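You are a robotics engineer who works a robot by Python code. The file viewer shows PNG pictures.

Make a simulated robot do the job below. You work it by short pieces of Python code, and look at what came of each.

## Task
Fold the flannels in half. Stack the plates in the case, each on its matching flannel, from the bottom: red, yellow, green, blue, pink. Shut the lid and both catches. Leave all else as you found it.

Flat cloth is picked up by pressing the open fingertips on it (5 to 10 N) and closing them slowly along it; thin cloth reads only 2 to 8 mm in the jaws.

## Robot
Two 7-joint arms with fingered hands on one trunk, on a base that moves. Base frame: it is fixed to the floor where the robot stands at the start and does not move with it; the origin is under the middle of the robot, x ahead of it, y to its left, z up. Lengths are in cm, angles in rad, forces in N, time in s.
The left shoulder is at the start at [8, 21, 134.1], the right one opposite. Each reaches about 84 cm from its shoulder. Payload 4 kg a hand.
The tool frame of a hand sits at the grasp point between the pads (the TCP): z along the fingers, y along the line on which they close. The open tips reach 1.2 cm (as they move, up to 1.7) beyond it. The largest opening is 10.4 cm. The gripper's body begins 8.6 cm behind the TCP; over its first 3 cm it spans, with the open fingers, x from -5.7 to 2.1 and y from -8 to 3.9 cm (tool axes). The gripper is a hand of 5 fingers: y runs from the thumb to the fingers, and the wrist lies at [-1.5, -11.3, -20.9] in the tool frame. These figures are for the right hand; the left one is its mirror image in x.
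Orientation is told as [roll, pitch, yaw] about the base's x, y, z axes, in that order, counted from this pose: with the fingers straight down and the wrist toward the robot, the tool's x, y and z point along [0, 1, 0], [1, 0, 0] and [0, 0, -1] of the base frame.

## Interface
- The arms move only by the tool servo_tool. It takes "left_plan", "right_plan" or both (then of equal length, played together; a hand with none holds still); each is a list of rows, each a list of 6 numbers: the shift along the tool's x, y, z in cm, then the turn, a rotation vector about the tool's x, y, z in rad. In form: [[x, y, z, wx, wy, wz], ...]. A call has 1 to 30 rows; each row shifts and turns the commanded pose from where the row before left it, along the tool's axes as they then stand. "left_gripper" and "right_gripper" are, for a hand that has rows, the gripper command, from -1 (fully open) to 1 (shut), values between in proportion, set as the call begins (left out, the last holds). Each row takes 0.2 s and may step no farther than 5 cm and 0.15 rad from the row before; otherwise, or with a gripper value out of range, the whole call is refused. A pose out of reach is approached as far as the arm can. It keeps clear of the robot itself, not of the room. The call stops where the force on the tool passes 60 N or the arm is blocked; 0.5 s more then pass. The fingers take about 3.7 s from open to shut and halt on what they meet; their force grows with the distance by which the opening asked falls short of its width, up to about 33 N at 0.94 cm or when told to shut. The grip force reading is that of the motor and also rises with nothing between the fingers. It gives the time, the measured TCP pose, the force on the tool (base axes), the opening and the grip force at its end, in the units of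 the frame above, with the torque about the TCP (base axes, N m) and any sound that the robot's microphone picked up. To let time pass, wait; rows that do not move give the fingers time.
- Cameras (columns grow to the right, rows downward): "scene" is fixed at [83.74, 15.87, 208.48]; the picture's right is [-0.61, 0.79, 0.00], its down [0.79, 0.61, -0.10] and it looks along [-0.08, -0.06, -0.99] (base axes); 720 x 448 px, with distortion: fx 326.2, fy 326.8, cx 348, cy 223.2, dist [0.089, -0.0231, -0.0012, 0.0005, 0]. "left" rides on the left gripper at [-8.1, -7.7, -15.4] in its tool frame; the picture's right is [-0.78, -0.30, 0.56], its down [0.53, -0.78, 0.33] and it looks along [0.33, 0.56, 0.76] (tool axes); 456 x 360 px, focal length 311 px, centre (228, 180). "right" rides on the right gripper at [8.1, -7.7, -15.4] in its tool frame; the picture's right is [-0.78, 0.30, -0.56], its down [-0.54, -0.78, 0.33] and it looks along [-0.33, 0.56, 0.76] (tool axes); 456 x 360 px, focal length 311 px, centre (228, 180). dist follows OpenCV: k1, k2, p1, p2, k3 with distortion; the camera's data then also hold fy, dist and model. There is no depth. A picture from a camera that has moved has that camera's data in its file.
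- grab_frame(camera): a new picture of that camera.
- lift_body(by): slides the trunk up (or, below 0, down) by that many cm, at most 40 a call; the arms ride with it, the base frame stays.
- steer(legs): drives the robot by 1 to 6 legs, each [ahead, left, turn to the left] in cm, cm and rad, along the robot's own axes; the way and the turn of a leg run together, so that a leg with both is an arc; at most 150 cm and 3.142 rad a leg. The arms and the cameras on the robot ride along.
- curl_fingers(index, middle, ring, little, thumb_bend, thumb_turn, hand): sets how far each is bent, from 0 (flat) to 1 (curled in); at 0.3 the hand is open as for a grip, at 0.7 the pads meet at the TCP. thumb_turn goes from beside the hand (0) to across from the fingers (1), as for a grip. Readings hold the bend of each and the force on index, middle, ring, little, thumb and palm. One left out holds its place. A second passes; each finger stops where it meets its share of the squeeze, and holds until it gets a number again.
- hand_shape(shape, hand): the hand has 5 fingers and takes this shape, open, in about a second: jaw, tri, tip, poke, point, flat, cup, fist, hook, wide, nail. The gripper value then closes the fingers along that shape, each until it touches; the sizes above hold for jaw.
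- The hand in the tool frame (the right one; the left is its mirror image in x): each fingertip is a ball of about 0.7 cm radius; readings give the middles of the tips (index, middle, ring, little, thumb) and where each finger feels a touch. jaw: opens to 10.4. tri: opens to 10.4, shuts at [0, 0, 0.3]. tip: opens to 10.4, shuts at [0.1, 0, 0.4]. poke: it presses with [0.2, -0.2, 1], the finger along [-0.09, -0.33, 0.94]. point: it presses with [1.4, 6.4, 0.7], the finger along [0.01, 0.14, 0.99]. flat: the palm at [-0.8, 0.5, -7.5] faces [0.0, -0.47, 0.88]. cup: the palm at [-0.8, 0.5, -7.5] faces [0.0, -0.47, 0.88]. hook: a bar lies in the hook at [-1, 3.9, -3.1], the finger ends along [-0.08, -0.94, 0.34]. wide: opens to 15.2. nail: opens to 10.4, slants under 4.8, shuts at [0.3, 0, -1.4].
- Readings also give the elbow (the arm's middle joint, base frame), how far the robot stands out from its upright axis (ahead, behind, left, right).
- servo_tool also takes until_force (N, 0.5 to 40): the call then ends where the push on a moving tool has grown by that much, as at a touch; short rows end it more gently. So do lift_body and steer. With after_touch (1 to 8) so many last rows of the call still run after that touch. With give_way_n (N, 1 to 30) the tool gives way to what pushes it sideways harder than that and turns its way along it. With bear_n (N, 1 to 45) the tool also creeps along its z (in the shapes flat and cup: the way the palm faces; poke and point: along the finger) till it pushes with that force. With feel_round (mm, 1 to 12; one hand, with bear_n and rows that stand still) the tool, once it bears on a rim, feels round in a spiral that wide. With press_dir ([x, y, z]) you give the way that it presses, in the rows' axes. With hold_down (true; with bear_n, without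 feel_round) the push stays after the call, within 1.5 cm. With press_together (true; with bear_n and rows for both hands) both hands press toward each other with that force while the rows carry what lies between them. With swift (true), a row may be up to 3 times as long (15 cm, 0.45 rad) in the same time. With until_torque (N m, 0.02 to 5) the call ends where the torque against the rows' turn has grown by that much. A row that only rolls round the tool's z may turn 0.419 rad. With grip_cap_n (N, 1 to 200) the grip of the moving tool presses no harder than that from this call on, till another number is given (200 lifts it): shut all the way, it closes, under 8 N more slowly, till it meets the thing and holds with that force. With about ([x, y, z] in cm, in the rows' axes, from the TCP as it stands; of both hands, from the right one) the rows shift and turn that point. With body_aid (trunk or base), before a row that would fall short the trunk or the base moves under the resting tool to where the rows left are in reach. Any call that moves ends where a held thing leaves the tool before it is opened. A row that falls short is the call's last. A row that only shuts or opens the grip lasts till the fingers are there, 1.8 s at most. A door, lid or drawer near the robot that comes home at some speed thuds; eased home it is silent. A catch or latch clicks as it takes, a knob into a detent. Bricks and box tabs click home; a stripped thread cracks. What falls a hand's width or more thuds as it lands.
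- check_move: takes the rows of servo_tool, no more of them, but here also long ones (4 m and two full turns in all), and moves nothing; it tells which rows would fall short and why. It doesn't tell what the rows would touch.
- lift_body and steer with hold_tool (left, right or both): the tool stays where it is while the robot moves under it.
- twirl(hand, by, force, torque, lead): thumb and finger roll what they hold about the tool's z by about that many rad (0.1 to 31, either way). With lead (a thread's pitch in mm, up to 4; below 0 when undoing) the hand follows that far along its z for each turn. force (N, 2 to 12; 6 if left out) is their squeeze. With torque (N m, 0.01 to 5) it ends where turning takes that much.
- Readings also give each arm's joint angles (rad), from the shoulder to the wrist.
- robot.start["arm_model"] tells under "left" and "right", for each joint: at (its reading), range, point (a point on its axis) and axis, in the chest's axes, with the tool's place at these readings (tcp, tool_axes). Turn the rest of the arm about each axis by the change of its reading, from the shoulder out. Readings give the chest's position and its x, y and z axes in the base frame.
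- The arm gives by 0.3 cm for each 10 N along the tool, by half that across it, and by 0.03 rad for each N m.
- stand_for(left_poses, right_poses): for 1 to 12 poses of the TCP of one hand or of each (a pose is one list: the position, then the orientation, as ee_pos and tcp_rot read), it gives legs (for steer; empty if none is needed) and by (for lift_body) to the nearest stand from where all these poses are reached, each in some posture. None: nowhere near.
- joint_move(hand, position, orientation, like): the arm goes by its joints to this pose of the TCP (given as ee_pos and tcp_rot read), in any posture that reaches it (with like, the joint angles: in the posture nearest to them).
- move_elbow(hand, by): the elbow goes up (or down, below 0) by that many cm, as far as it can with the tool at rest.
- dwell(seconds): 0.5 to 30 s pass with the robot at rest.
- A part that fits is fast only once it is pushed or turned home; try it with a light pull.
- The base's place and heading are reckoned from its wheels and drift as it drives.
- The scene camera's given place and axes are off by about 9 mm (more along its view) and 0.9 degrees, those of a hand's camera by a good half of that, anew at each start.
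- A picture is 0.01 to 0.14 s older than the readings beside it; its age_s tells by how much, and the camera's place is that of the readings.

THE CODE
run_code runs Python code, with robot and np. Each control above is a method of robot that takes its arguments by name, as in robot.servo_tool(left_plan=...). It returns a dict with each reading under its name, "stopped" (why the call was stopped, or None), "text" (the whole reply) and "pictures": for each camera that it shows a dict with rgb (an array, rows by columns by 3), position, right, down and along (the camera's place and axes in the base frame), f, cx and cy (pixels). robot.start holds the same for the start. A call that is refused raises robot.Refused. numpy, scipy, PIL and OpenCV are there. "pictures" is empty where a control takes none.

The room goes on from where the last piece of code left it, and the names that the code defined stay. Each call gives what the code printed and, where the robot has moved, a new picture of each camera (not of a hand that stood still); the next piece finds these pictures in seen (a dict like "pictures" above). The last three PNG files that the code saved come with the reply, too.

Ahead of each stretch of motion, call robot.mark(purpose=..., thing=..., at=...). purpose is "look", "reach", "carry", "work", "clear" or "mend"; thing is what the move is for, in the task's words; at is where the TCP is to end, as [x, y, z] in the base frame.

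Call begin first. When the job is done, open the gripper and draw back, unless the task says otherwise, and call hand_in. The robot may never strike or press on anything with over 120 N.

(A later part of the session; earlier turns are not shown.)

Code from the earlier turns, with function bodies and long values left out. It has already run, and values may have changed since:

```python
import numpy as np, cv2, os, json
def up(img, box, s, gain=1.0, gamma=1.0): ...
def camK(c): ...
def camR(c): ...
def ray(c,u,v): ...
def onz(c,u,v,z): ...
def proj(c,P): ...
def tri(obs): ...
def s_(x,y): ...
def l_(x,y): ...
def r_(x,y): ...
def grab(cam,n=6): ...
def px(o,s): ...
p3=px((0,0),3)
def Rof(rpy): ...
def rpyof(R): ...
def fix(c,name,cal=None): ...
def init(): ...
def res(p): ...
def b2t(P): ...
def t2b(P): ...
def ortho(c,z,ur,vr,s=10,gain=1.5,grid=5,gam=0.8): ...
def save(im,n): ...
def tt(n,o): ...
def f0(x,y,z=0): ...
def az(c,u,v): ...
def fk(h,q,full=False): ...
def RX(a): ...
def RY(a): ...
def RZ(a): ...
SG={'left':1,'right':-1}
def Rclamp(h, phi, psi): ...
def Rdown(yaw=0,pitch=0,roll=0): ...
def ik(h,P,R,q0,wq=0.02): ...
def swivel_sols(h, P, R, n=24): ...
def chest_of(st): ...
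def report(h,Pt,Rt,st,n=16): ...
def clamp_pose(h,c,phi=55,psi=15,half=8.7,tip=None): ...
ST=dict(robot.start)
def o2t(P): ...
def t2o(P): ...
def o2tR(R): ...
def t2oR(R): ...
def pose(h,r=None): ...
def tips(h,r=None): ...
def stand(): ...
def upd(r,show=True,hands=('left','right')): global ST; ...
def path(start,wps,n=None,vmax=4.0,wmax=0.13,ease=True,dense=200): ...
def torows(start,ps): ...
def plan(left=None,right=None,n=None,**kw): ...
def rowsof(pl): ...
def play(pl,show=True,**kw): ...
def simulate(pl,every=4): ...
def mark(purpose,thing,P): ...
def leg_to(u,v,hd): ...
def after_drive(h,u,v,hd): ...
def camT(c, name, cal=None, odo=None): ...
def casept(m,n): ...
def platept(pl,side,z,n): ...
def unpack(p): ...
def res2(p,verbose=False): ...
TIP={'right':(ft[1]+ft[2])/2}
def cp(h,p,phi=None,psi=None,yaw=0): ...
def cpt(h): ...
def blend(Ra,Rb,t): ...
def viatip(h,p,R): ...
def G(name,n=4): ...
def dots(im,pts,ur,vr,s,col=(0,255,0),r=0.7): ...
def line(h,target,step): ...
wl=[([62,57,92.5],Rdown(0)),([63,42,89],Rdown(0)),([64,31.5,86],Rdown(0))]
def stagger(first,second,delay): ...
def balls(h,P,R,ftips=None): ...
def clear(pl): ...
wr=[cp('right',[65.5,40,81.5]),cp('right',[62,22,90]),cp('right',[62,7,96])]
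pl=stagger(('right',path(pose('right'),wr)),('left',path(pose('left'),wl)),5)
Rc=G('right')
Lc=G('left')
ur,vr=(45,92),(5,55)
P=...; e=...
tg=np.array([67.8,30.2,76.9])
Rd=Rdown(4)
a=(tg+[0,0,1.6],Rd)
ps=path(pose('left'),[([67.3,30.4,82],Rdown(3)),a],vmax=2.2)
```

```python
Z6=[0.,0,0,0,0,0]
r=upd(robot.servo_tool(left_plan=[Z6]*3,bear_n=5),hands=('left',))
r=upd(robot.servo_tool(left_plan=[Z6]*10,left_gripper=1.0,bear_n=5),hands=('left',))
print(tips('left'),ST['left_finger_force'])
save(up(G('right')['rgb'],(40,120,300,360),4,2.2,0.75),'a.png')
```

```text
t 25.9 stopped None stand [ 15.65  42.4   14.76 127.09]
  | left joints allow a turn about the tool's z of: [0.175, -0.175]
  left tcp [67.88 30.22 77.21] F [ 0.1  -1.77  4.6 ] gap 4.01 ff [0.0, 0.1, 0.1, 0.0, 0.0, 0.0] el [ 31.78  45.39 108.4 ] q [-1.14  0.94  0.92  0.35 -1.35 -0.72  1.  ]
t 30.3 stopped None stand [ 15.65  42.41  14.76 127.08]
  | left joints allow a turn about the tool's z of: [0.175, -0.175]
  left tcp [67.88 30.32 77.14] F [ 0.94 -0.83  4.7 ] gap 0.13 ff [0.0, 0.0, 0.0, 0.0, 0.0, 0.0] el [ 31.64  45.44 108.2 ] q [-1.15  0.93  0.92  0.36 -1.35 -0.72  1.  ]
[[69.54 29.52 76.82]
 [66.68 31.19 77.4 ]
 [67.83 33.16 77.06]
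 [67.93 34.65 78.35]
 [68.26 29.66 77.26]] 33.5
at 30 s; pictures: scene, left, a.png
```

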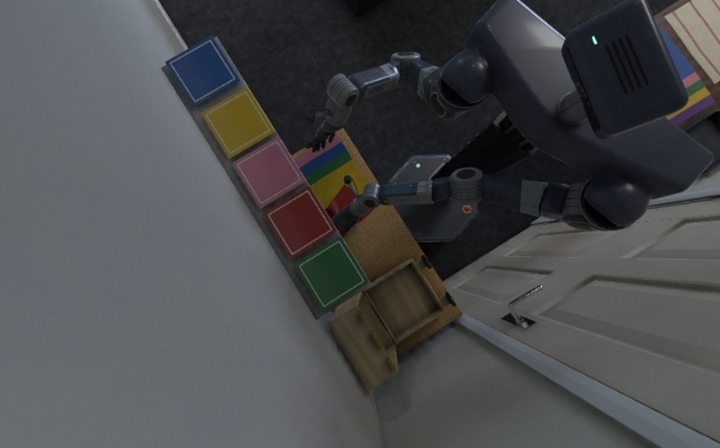

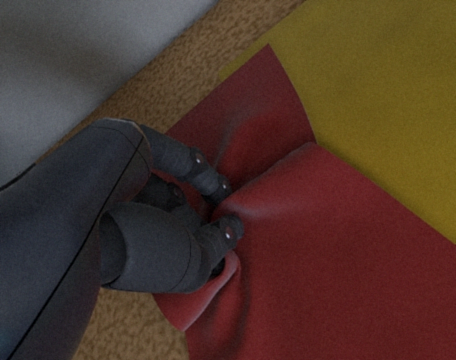

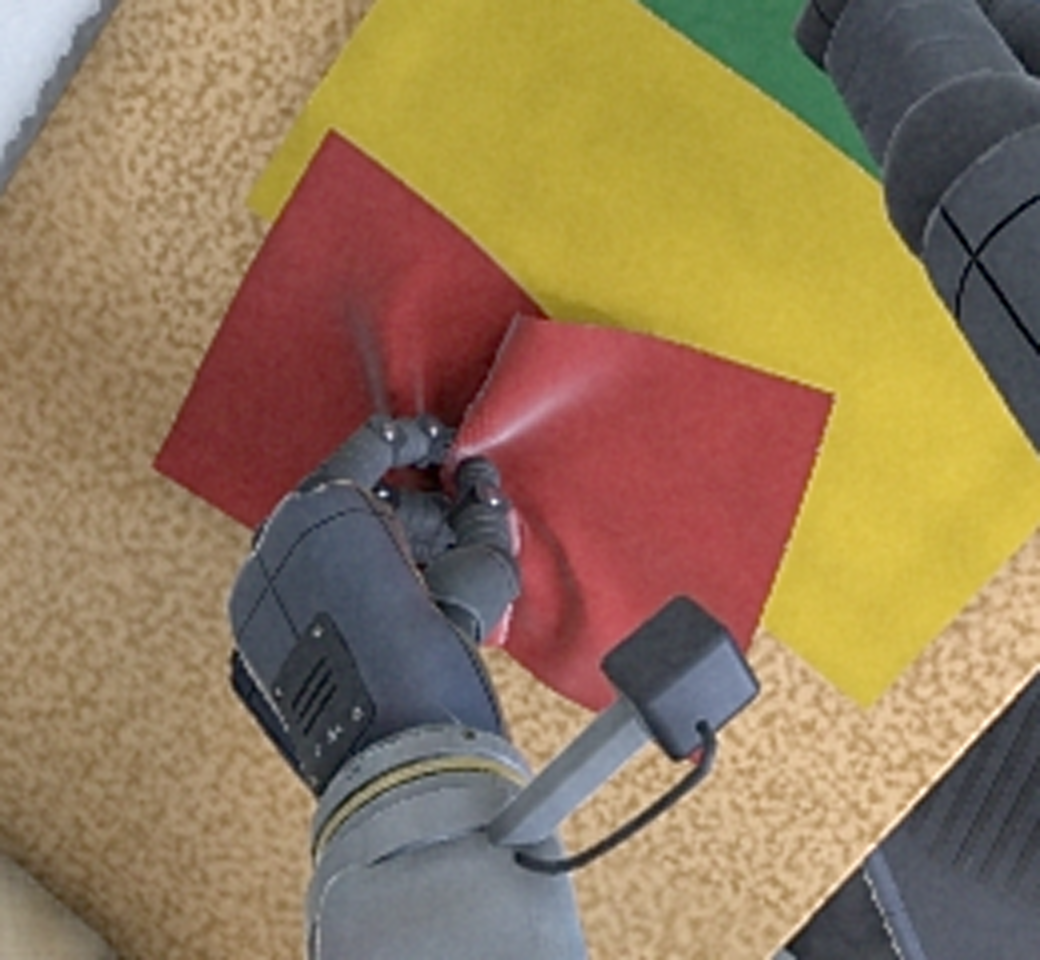

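```python
wl=[([67.3,31,84],Rdown(3)),([64.5,35,92],Rdown(0)),([63,42,95.5],Rdown(0))]
mark('work','red flannel',wl[-1][0])
r=play(plan(left=wl,vmax=2.2))
Rc=G('right');Lc=G('left')
save(up(Rc['rgb'],(0,120,300,360),3.5,2.2,0.75),'a.png');save(up(Lc['rgb'],(0,0,456,360),2.5,2.2,0.75),'b.png')
```

```text
t 33.6 stopped None stand [ 15.65  42.4   14.76 127.05]
  | left joints allow a turn about the tool's z of: [2.618, -1.92]
  left tcp [62.95 41.97 95.43] F [-0.35 -1.4   0.7 ] gap 0.1 ff [0.0, 0.1, 0.0, 0.0, 0.0, 0.0] el [ 22.94  42.75 106.9 ] q [-1.53  0.86  1.15  1.52 -0.81 -1.2   0.02]
at 36 s; pictures: scene, left, a.png, b.png
```

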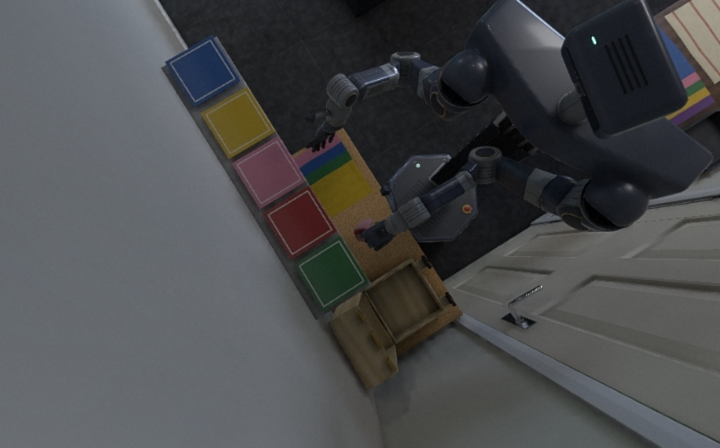

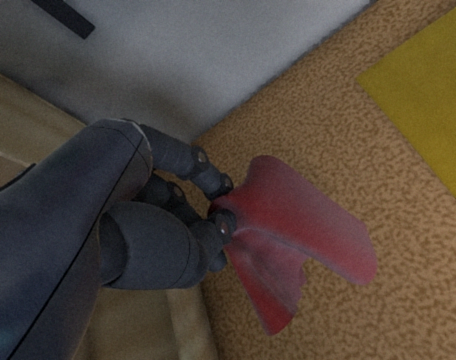

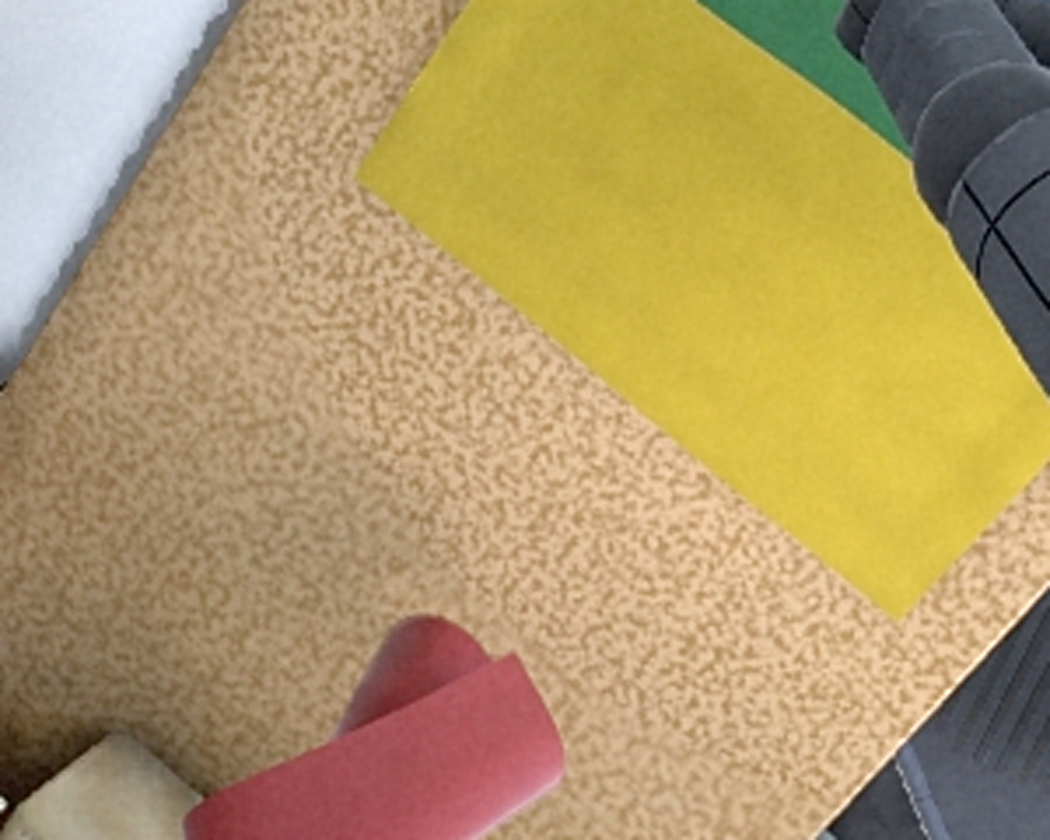

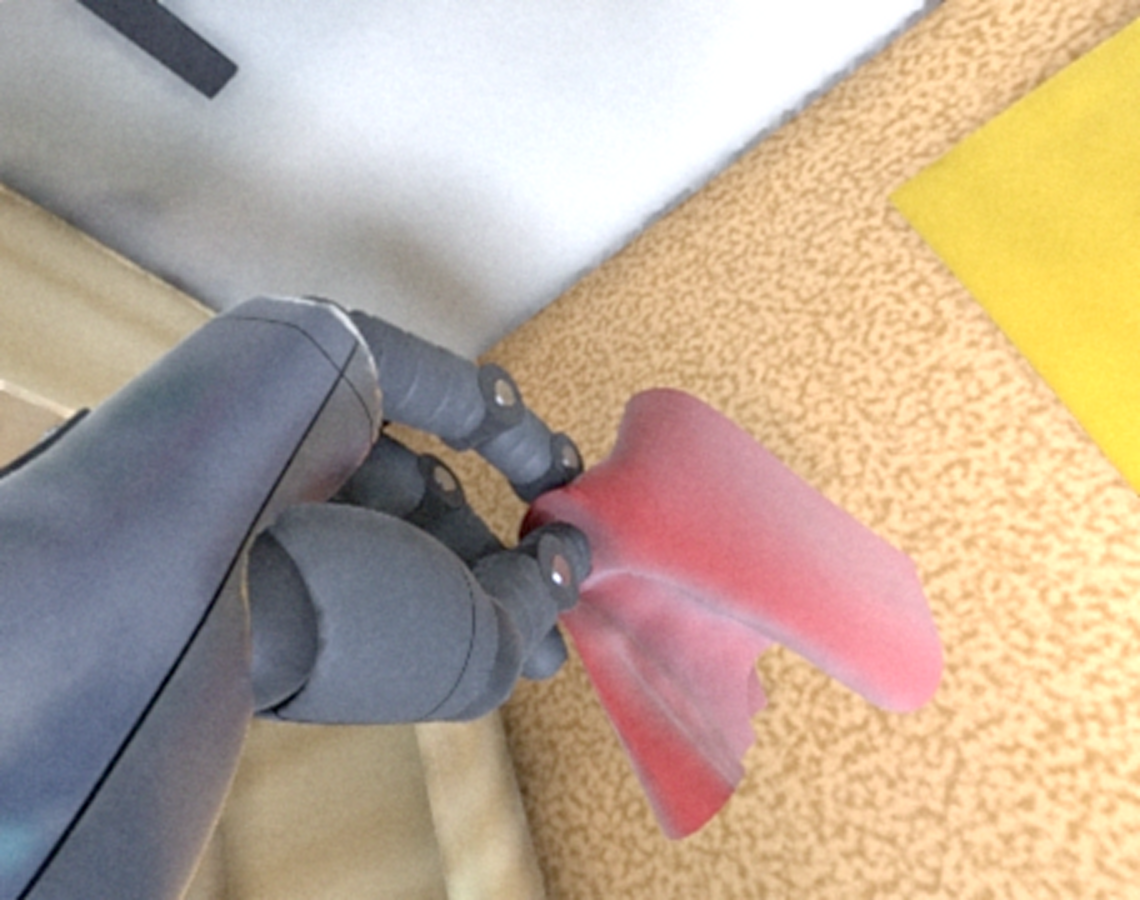

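```python
mark('work','red flannel',[56,43,78.2])
r=upd(robot.move_elbow(hand='left',by=-9),hands=('left',))
wl=[([71,43,93],Rdown(0)),([68,43,88.5],Rdown(0,5)),([62,43,82],Rdown(0,13)),([56,43,78.2],Rdown(0,20))]
pl=plan(left=wl,vmax=2.0); simulate(pl,4); print(robot.check_move(**rowsof(pl))['text'])
```

```text
t 37.4 stopped None stand [ 15.65  42.4   14.76 127.08]
  | left hand out of reach, approached as far as the arm can: row 1
  left tcp [63.01 41.97 95.4 ] F [ 0.78 -0.99  0.9 ] gap 0.1 ff [0.1, 0.0, 0.0, 0.0, 0.1, 0.0] el [ 28.64  55.   100.6 ] q [-0.96  0.56  0.2   1.52 -0.4  -1.48  0.42]
left 0 tcp [63.66 42.04 95.39] el [ 29.12  54.74 100.92] wr [ 52.36  43.51 116.34] q [-0.95  0.58  0.21  1.48 -0.4  -1.46  0.41] err 0.001
left 4 tcp [70.39 42.9  93.98] el [ 33.02  53.96 103.28] wr [ 59.05  44.39 114.9 ] q [-0.85  0.72  0.23  1.2  -0.38 -1.3   0.36] err 0.000
left 8 tcp [67.49 43.   87.84] el [27.72 56.66 99.75] wr [ 54.09  44.49 107.52] q [-0.9   0.49  0.21  1.28 -0.43 -1.09  0.49] err 0.000
left 12 tcp [62.42 43.   82.35] el [21.63 60.67 97.5 ] wr [ 46.81  44.49 100.32] q [-1.    0.24  0.17  1.36 -0.59 -0.9   0.76] err 0.000
left 16 tcp [56.59 43.   78.49] el [17.19 65.09 97.05] wr [38.94 44.5  94.46] q [-1.12  0.03  0.1   1.39 -0.9  -0.82  1.19] err 0.000
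left 17 tcp [56.  43.  78.2] el [16.89 65.5  97.07] wr [38.18 44.5  93.97] q [-1.13  0.02  0.09  1.38 -0.93 -0.82  1.24] err 0.001
every row is in reach
left fingertips at the last pose, as now bent (base frame): [[68.2, 19.0, 78.4], [66.4, 22.0, 78.0], [68.1, 23.2, 78.3], [68.4, 24.7, 79.5], [67.4, 20.0, 78.7]]
at 38 s; pictures: scene
```

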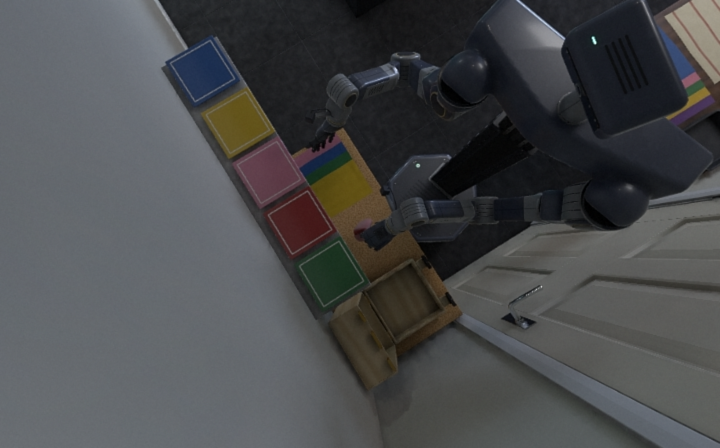

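```python
wl=[([73,43,93],Rdown(0)),([70,43,88.8],Rdown(0,5)),([64,43,82.5],Rdown(0,13)),([57.5,43,78.3],Rdown(0,20))]
r=play(plan(left=wl,vmax=1.8))
Lc=G('left');S_=G('scene')
save(up(Lc['rgb'],(0,0,456,360),2.5,2.2,0.75),'b.png'); save(ortho(S_,76,(45,85),(20,62),20,2.2),'a.png')
```

```text
t 43.0 stopped None stand [ 15.65  42.4   14.76 127.08]
  | left joints allow a turn about the tool's z of: [0.349, -2.443]
  left tcp [57.46 43.03 78.33] F [ 4.87 -2.93  0.  ] gap 0.1 ff [0.1, 0.1, 0.0, 0.0, 0.1, 0.0] el [17.46 65.04 97.  ] q [-1.07  0.04  0.07  1.37 -0.91 -0.79  1.19]
at 43 s; pictures: scene, left, b.png, a.png
```

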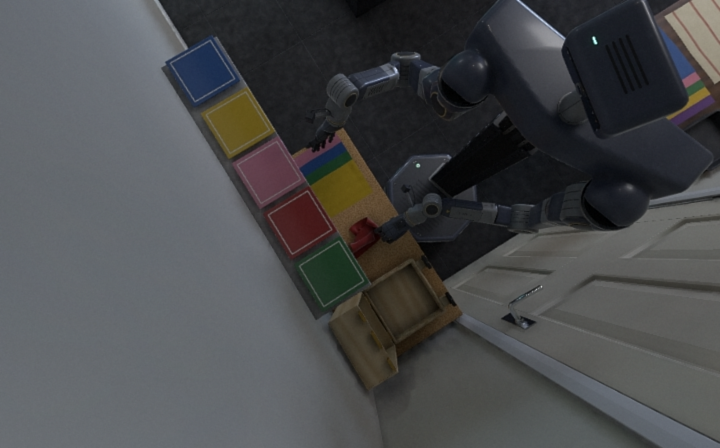

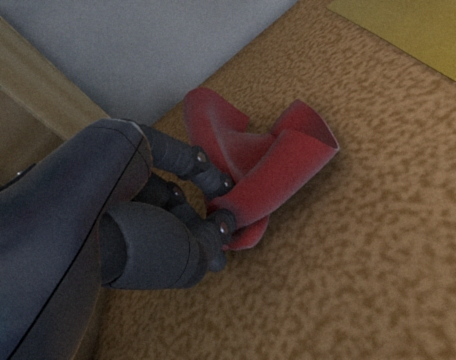

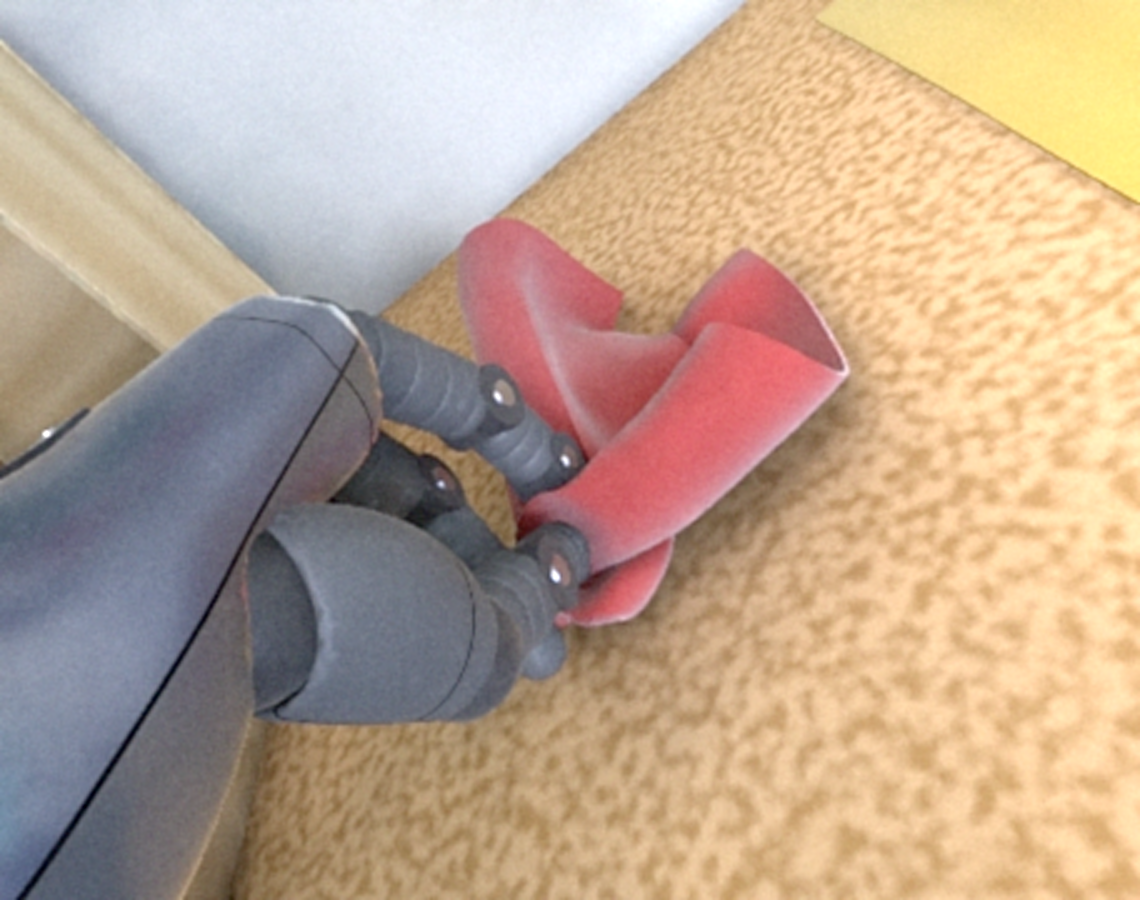

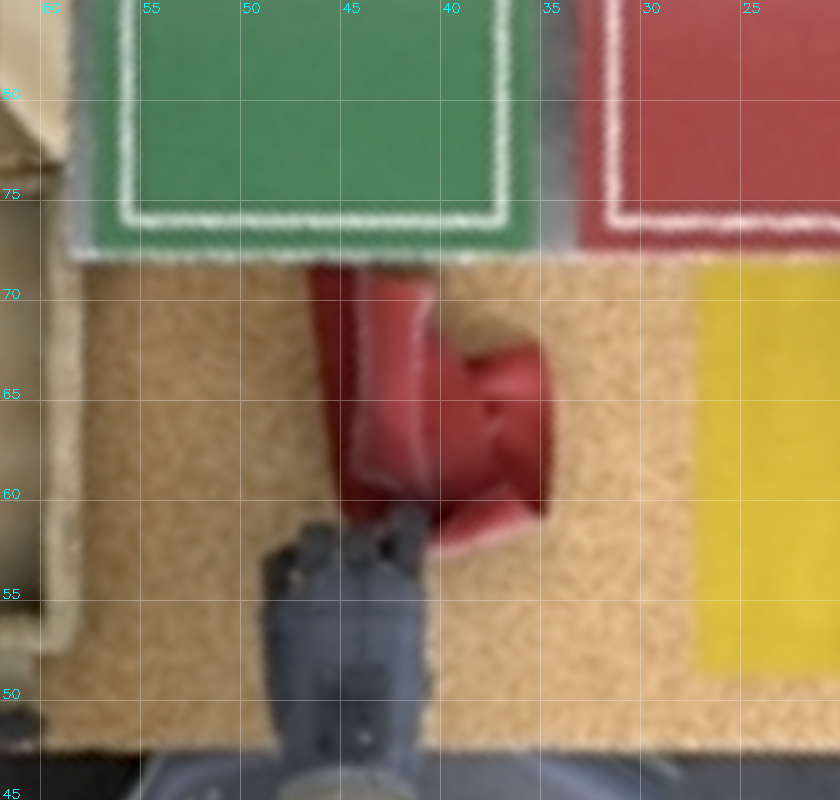

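```python
Rc=G('right',8);Lc=G('left',8)
save(up(Rc['rgb'],(60,200,300,360),5,2.2,0.75),'a.png'); save(up(Lc['rgb'],(160,60,360,290),5,1.8,0.75),'b.png')
save(up(G('scene',8)['rgb'],(335,205,405,270),14,2.2,0.75),'c.png')
```

```text
at 43 s; pictures: a.png, b.png, c.png
```

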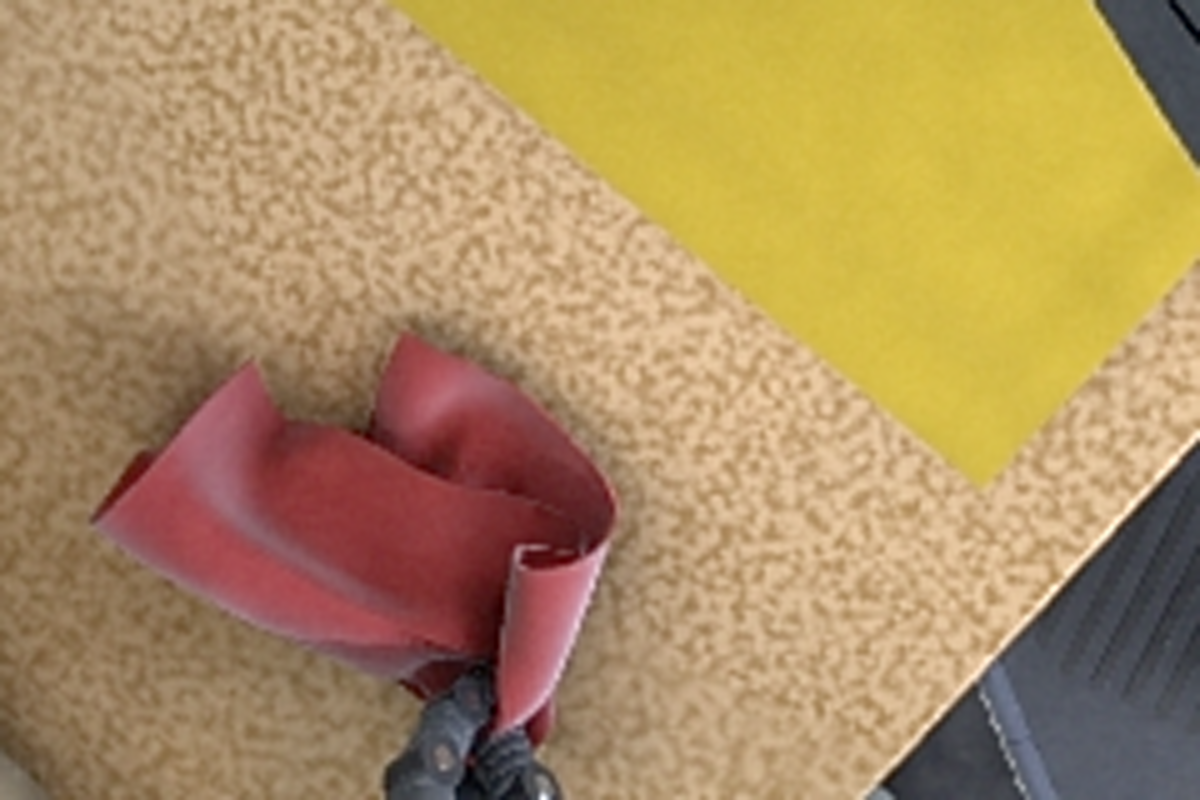

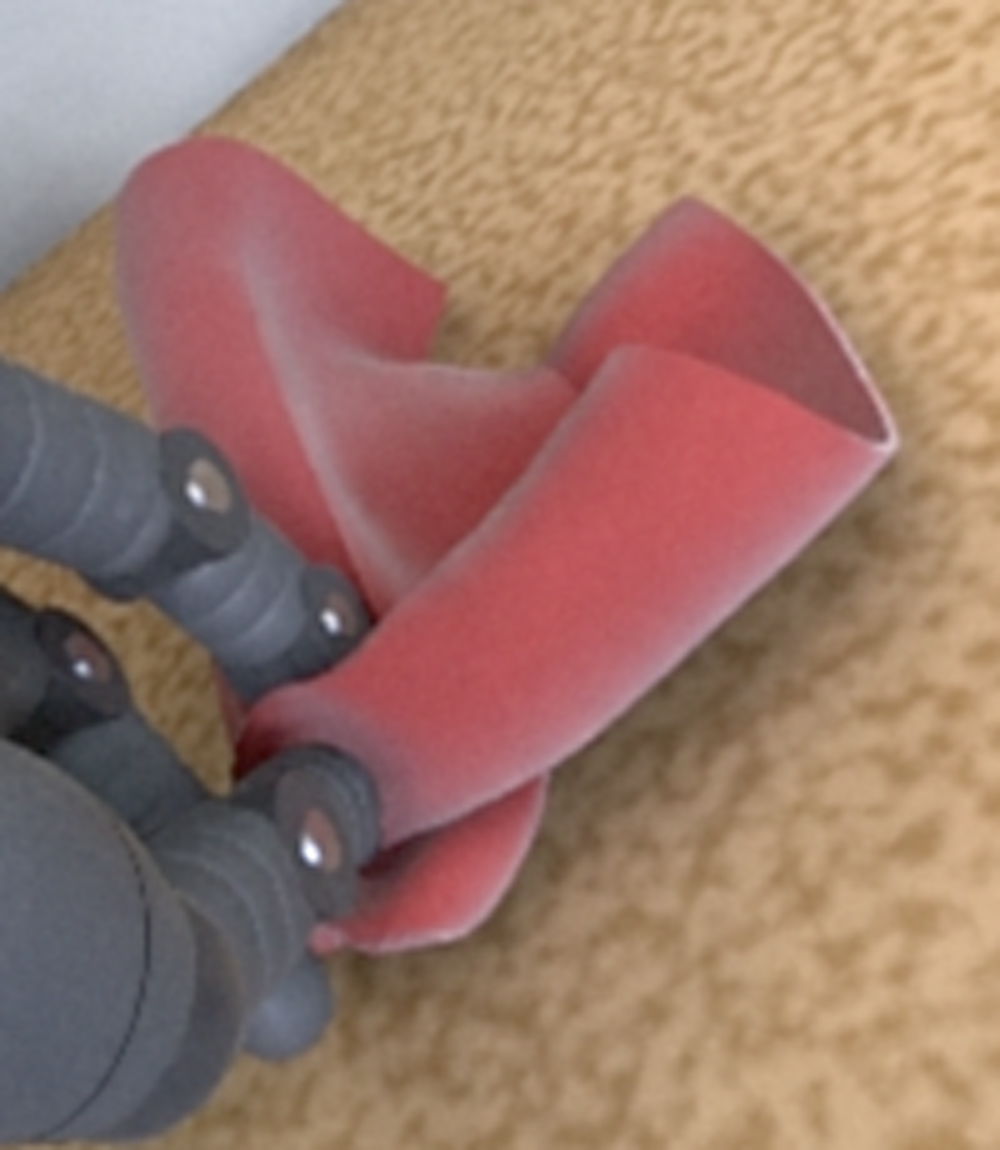

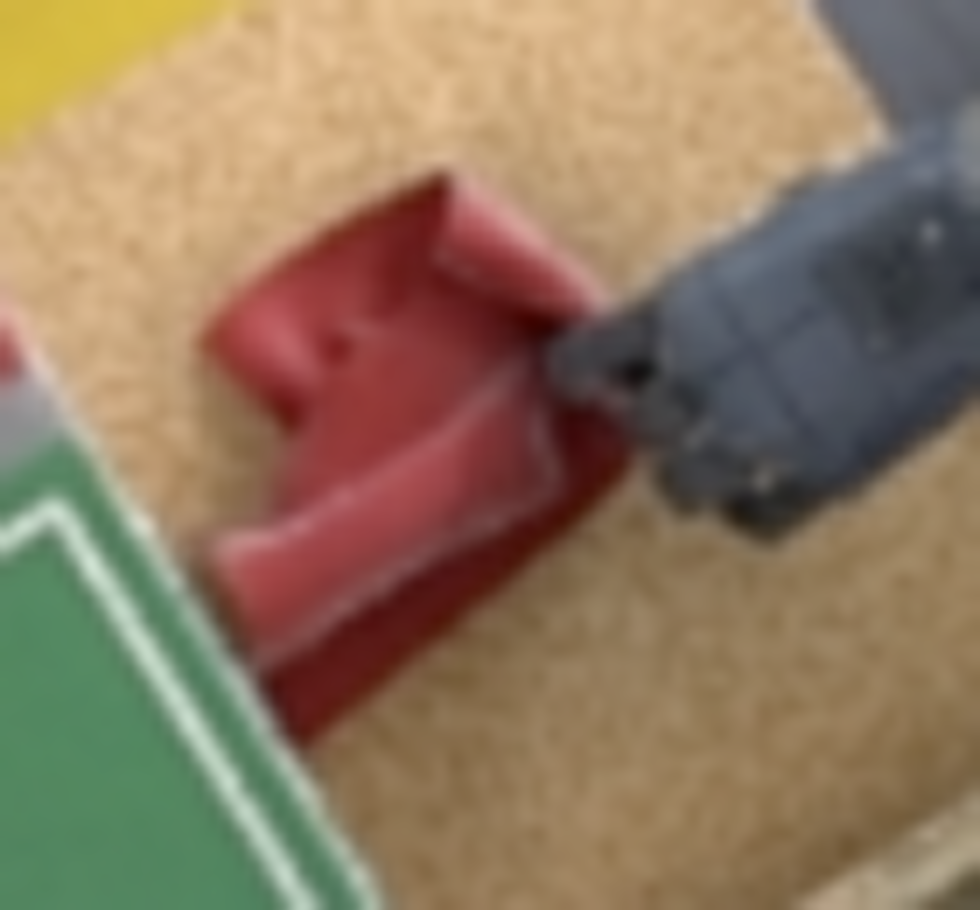

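```python
mark('mend','red flannel',[58,42,88])
r=upd(robot.servo_tool(left_plan=[Z6]*4,left_gripper=0.3),hands=('left',))
r=play(plan(left=[([56.5,43,82],Rdown(0,14)),([59,43,88],Rdown(0,5))],vmax=2.5))
def views(box=None,ur=(48,84),vr=(22,58),z=76.2,s=16):
    global Lc,Rc,S_
    Rc=G('right',6);Lc=G('left',6);S_=G('scene',6)
    save(np.hstack([ortho(c,z,ur,vr,s,2.0) for c in(Lc,S_,Rc)]),'a.png')
    save(up(Lc['rgb'],(0,0,456,360),3,2.0,0.75),'b.png'); save(up(Rc['rgb'],(0,0,456,360),3,2.2,0.75),'c.png')
views()
```

```text
t 44.8 stopped None stand [ 15.65  42.4   14.76 127.08]
  | left joints allow a turn about the tool's z of: [0.349, -2.443]
  left tcp [57.47 43.06 78.33] F [ 4.78 -2.96 -0.1 ] gap 3.67 ff [0.0, 0.1, 0.0, 0.1, 0.0, 0.0] el [17.49 64.94 97.  ] q [-1.07  0.04  0.07  1.37 -0.91 -0.79  1.19]
t 46.7 stopped None stand [ 15.65  42.4   14.76 127.08]
  | left joints allow a turn about the tool's z of: [3.665, -2.443]
  left tcp [58.96 42.98 88.05] F [ 0.06 -2.53 -0.9 ] gap 3.67 ff [0.1, 0.1, 0.0, 0.1, 0.0, 0.0] el [22.23 60.51 97.6 ] q [-0.99  0.26  0.12  1.6  -0.45 -1.24  0.61]
at 47 s; pictures: scene, left, a.png, b.png, c.png
```

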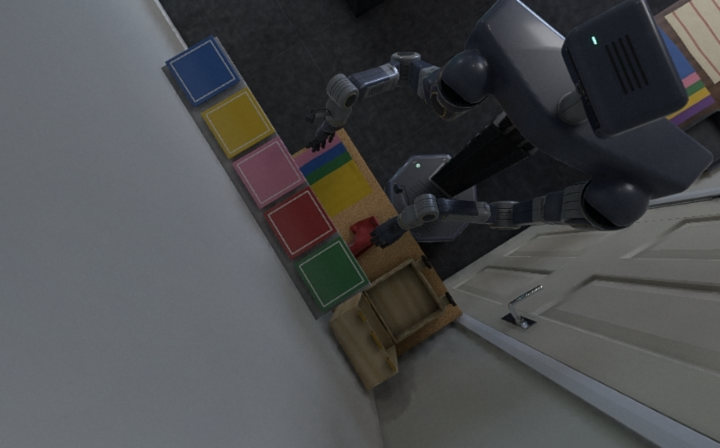

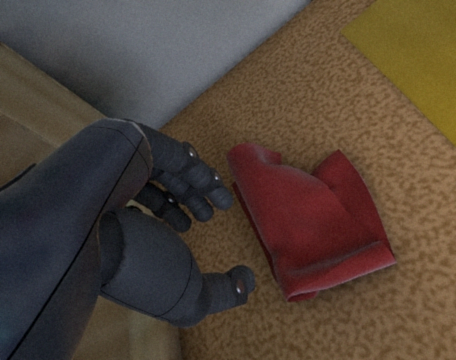

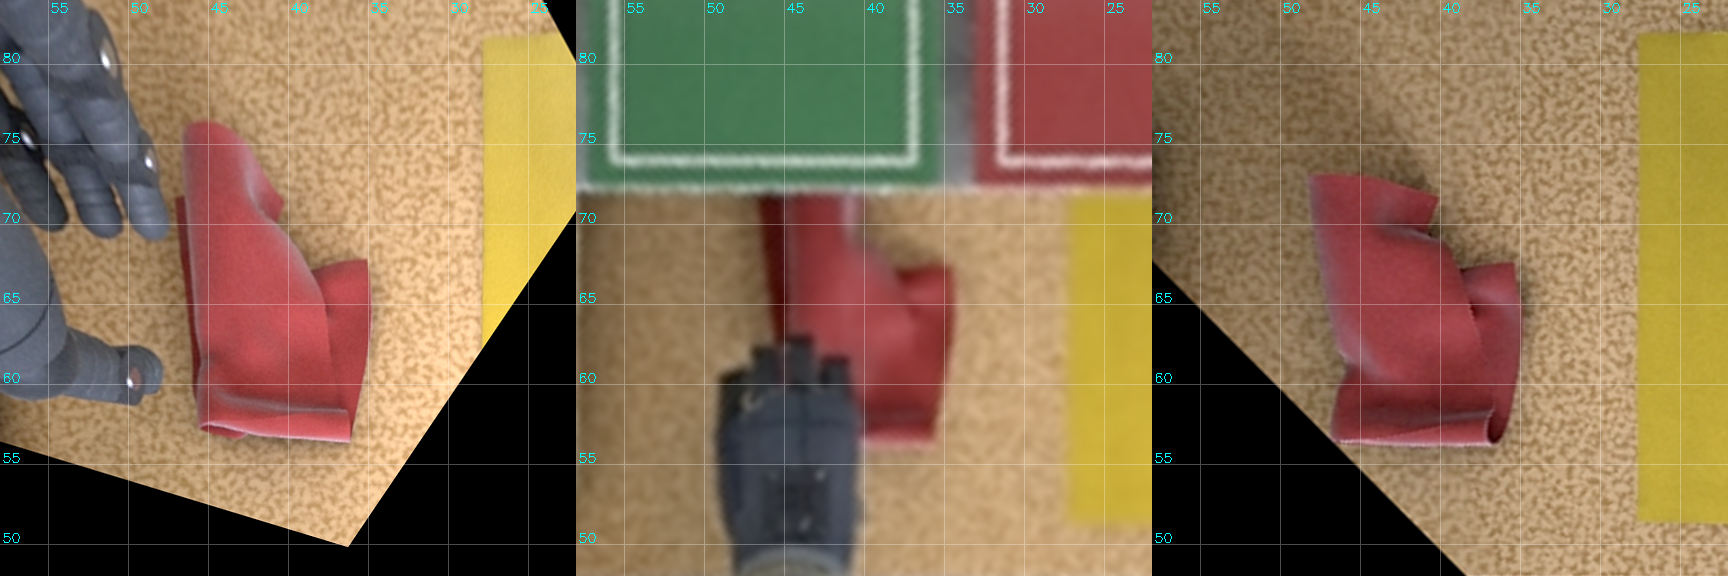

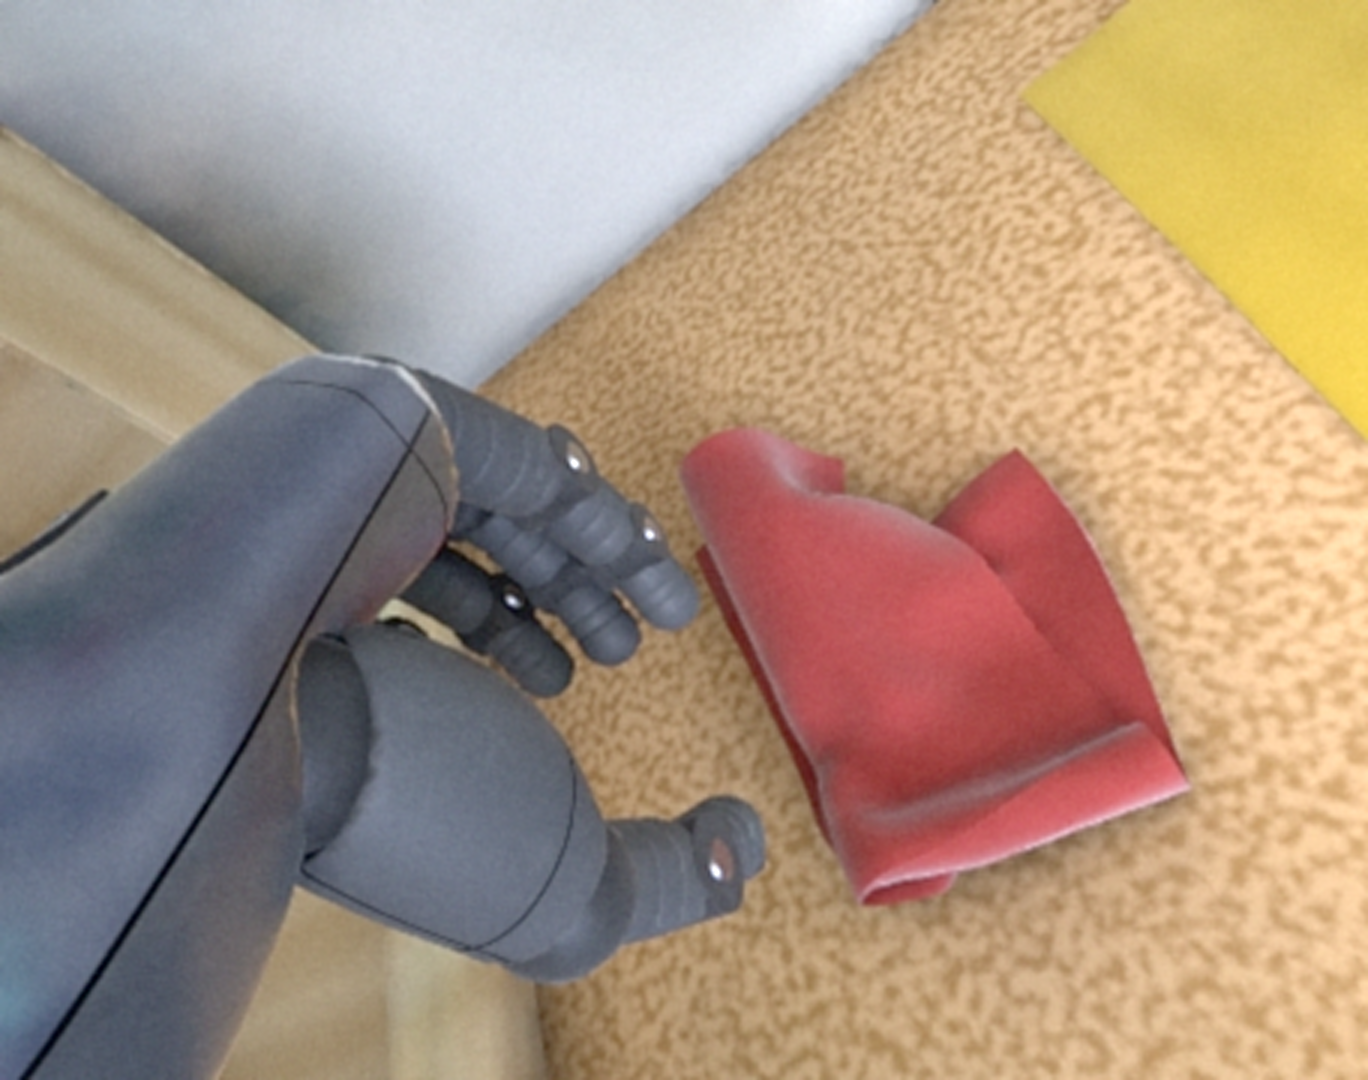

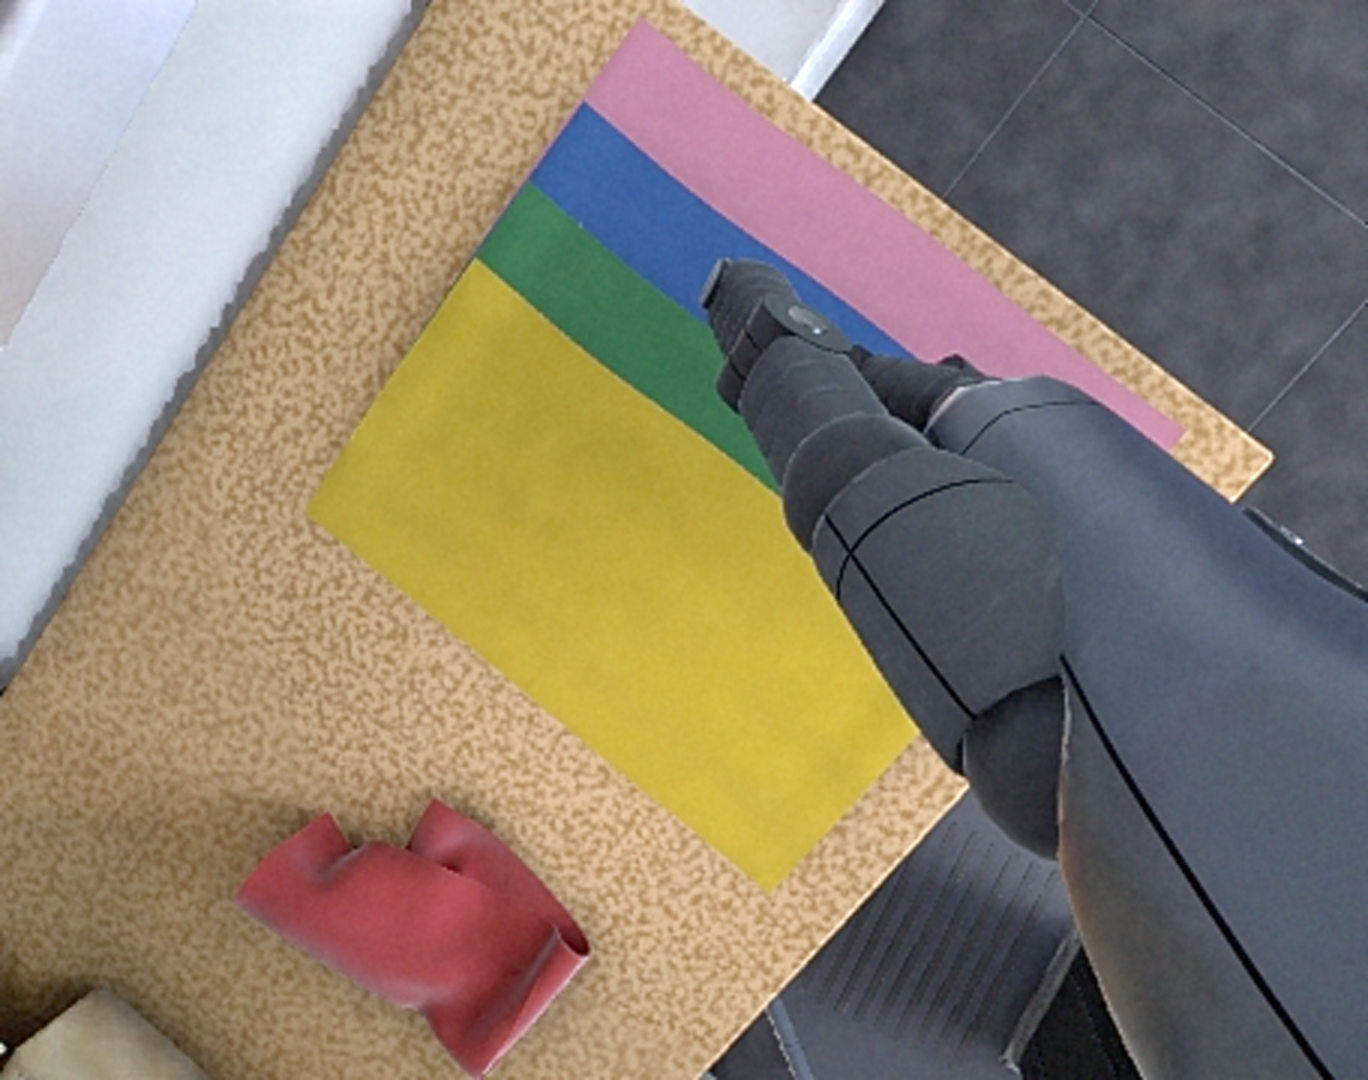

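```python
def curve(cA,ptsA,cB,ptsB):
    B=np.array(ptsB,float); Bd=np.vstack([B[i]+np.outer(np.linspace(0,1,20),B[i+1]-B[i]) for i in range(len(B)-1)]); out=[]
    for a in ptsA:
        best=min(((np.abs(np.array(tri([(cA,*a),(cB,*b)])[1])).sum(),tuple(b)) for b in Bd))
        P,e=tri([(cA,*a),(cB,*best[1])]); out.append(b2t(P)); print(b2t(P),e)
    return np.array(out)
C=curve(Lc,[p3(*x) for x in[(842,462),(815,455),(790,445),(750,428),(715,437),(690,456)]],Rc,[p3(*x) for x in[(330,813),(290,835),(262,862),(236,900)]])
print(np.r_[0,np.cumsum(np.linalg.norm(np.diff(C,axis=0),axis=1))])
P,e=tri([(Lc,*p3(1017,449)),(Rc,*p3(436,798))]); print('low corner',b2t(P),e)
mark('mend','red flannel',[72,44,80])
r=upd(robot.hand_shape(shape='tip',hand='left'),hands=('left',)); print(ST['left_fingertips'],ST['left_bend'])
```

```text
[71.63 40.38 75.82] [array([0.2, 0. ]), array([-0.1,  0. ])]
[71.96 40.98 76.62] [array([0.1, 0. ]), array([-0.1,  0. ])]
[72.24 41.44 77.56] [array([-0., -0.]), array([ 0., -0.])]
[72.17 41.96 79.56] [array([-0., -0.]), array([ 0., -0.])]
[71.97 42.98 80.4 ] [array([-0.1, -0. ]), array([ 0.1, -0. ])]
[71.95 44.1  80.39] [array([-0.1, -0. ]), array([ 0.1, -0. ])]
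[0.   1.06 2.14 4.21 5.55 6.67]
low corner [67.46 35.09 76.63] [array([-0., -0.]), array([ 0., -0.])]
t 47.6 stopped None stand [ 15.65  42.4   14.76 127.08]
  left tcp [58.98 42.97 88.05] F [ 0.18 -2.59 -0.9 ] gap 10.17 ff [0.0, 0.0, 0.1, 0.0, 0.0, 0.0] el [22.23 60.51 97.6 ] q [-0.99  0.26  0.12  1.6  -0.45 -1.24  0.62]
[[0.02, 5.82, 0.22], [0.98, -0.19, -4.35], [2.46, -0.8, -5.11], [3.63, -0.87, -5.79], [-0.06, -6.03, 0.24]] [0.3, 0.9, 0.92, 0.93, 0.32, 0.97]
at 48 s; pictures: scene, left
```

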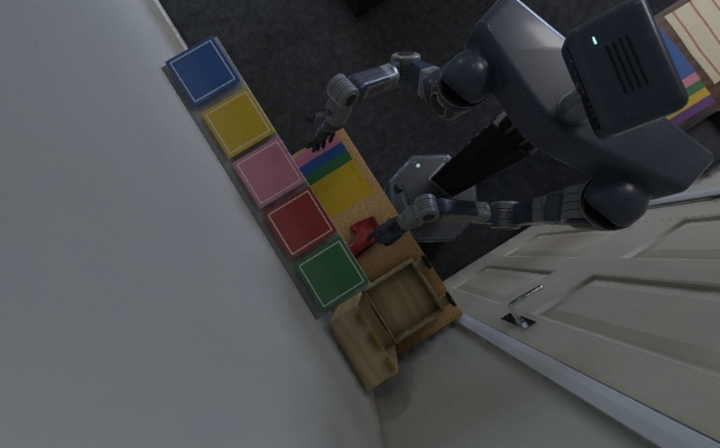

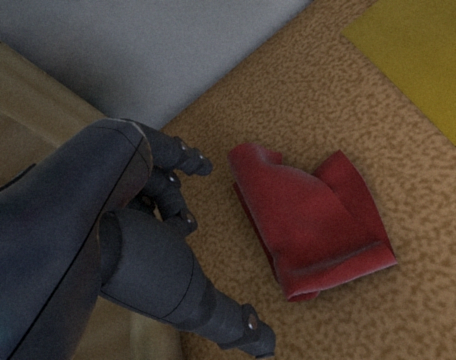

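```python
Rd=Rdown(0,-8)
wl=[([67,44,86.5],Rdown(0,-3)),([71.6,44.4,83.5],Rd),([72,44.4,78.9],Rd)]
pl=plan(left=wl,vmax=2.0); print(robot.check_move(**rowsof(pl))['text'].split('\n')[0])
r=play(pl,left_gripper=0.5); print(tips('left')[[0,4]])
Rc=G('right',6);Lc=G('left',6)
save(up(Rc['rgb'],(30,200,250,360),5,2.2,0.75),'a.png'); save(up(Lc['rgb'],(130,100,400,360),4,1.8,0.75),'b.png')
```

```text
every row is in reach
t 50.5 stopped None stand [ 15.65  42.4   14.76 127.1 ]
  | left joints allow a turn about the tool's z of: [1.047, -0.698]
  left tcp [72.04 44.36 78.83] F [-1.23 -1.61  1.8 ] gap 2.55 ff [0.1, 0.0, 0.1, 0.0, 0.1, 0.0] el [ 35.11  55.38 104.  ] q [-0.73  0.76  0.22  0.66 -0.35 -0.94  0.41]
[[73.82 44.37 78.14]
 [69.93 44.42 78.8 ]]
at 50 s; pictures: scene, left, a.png, b.png
```

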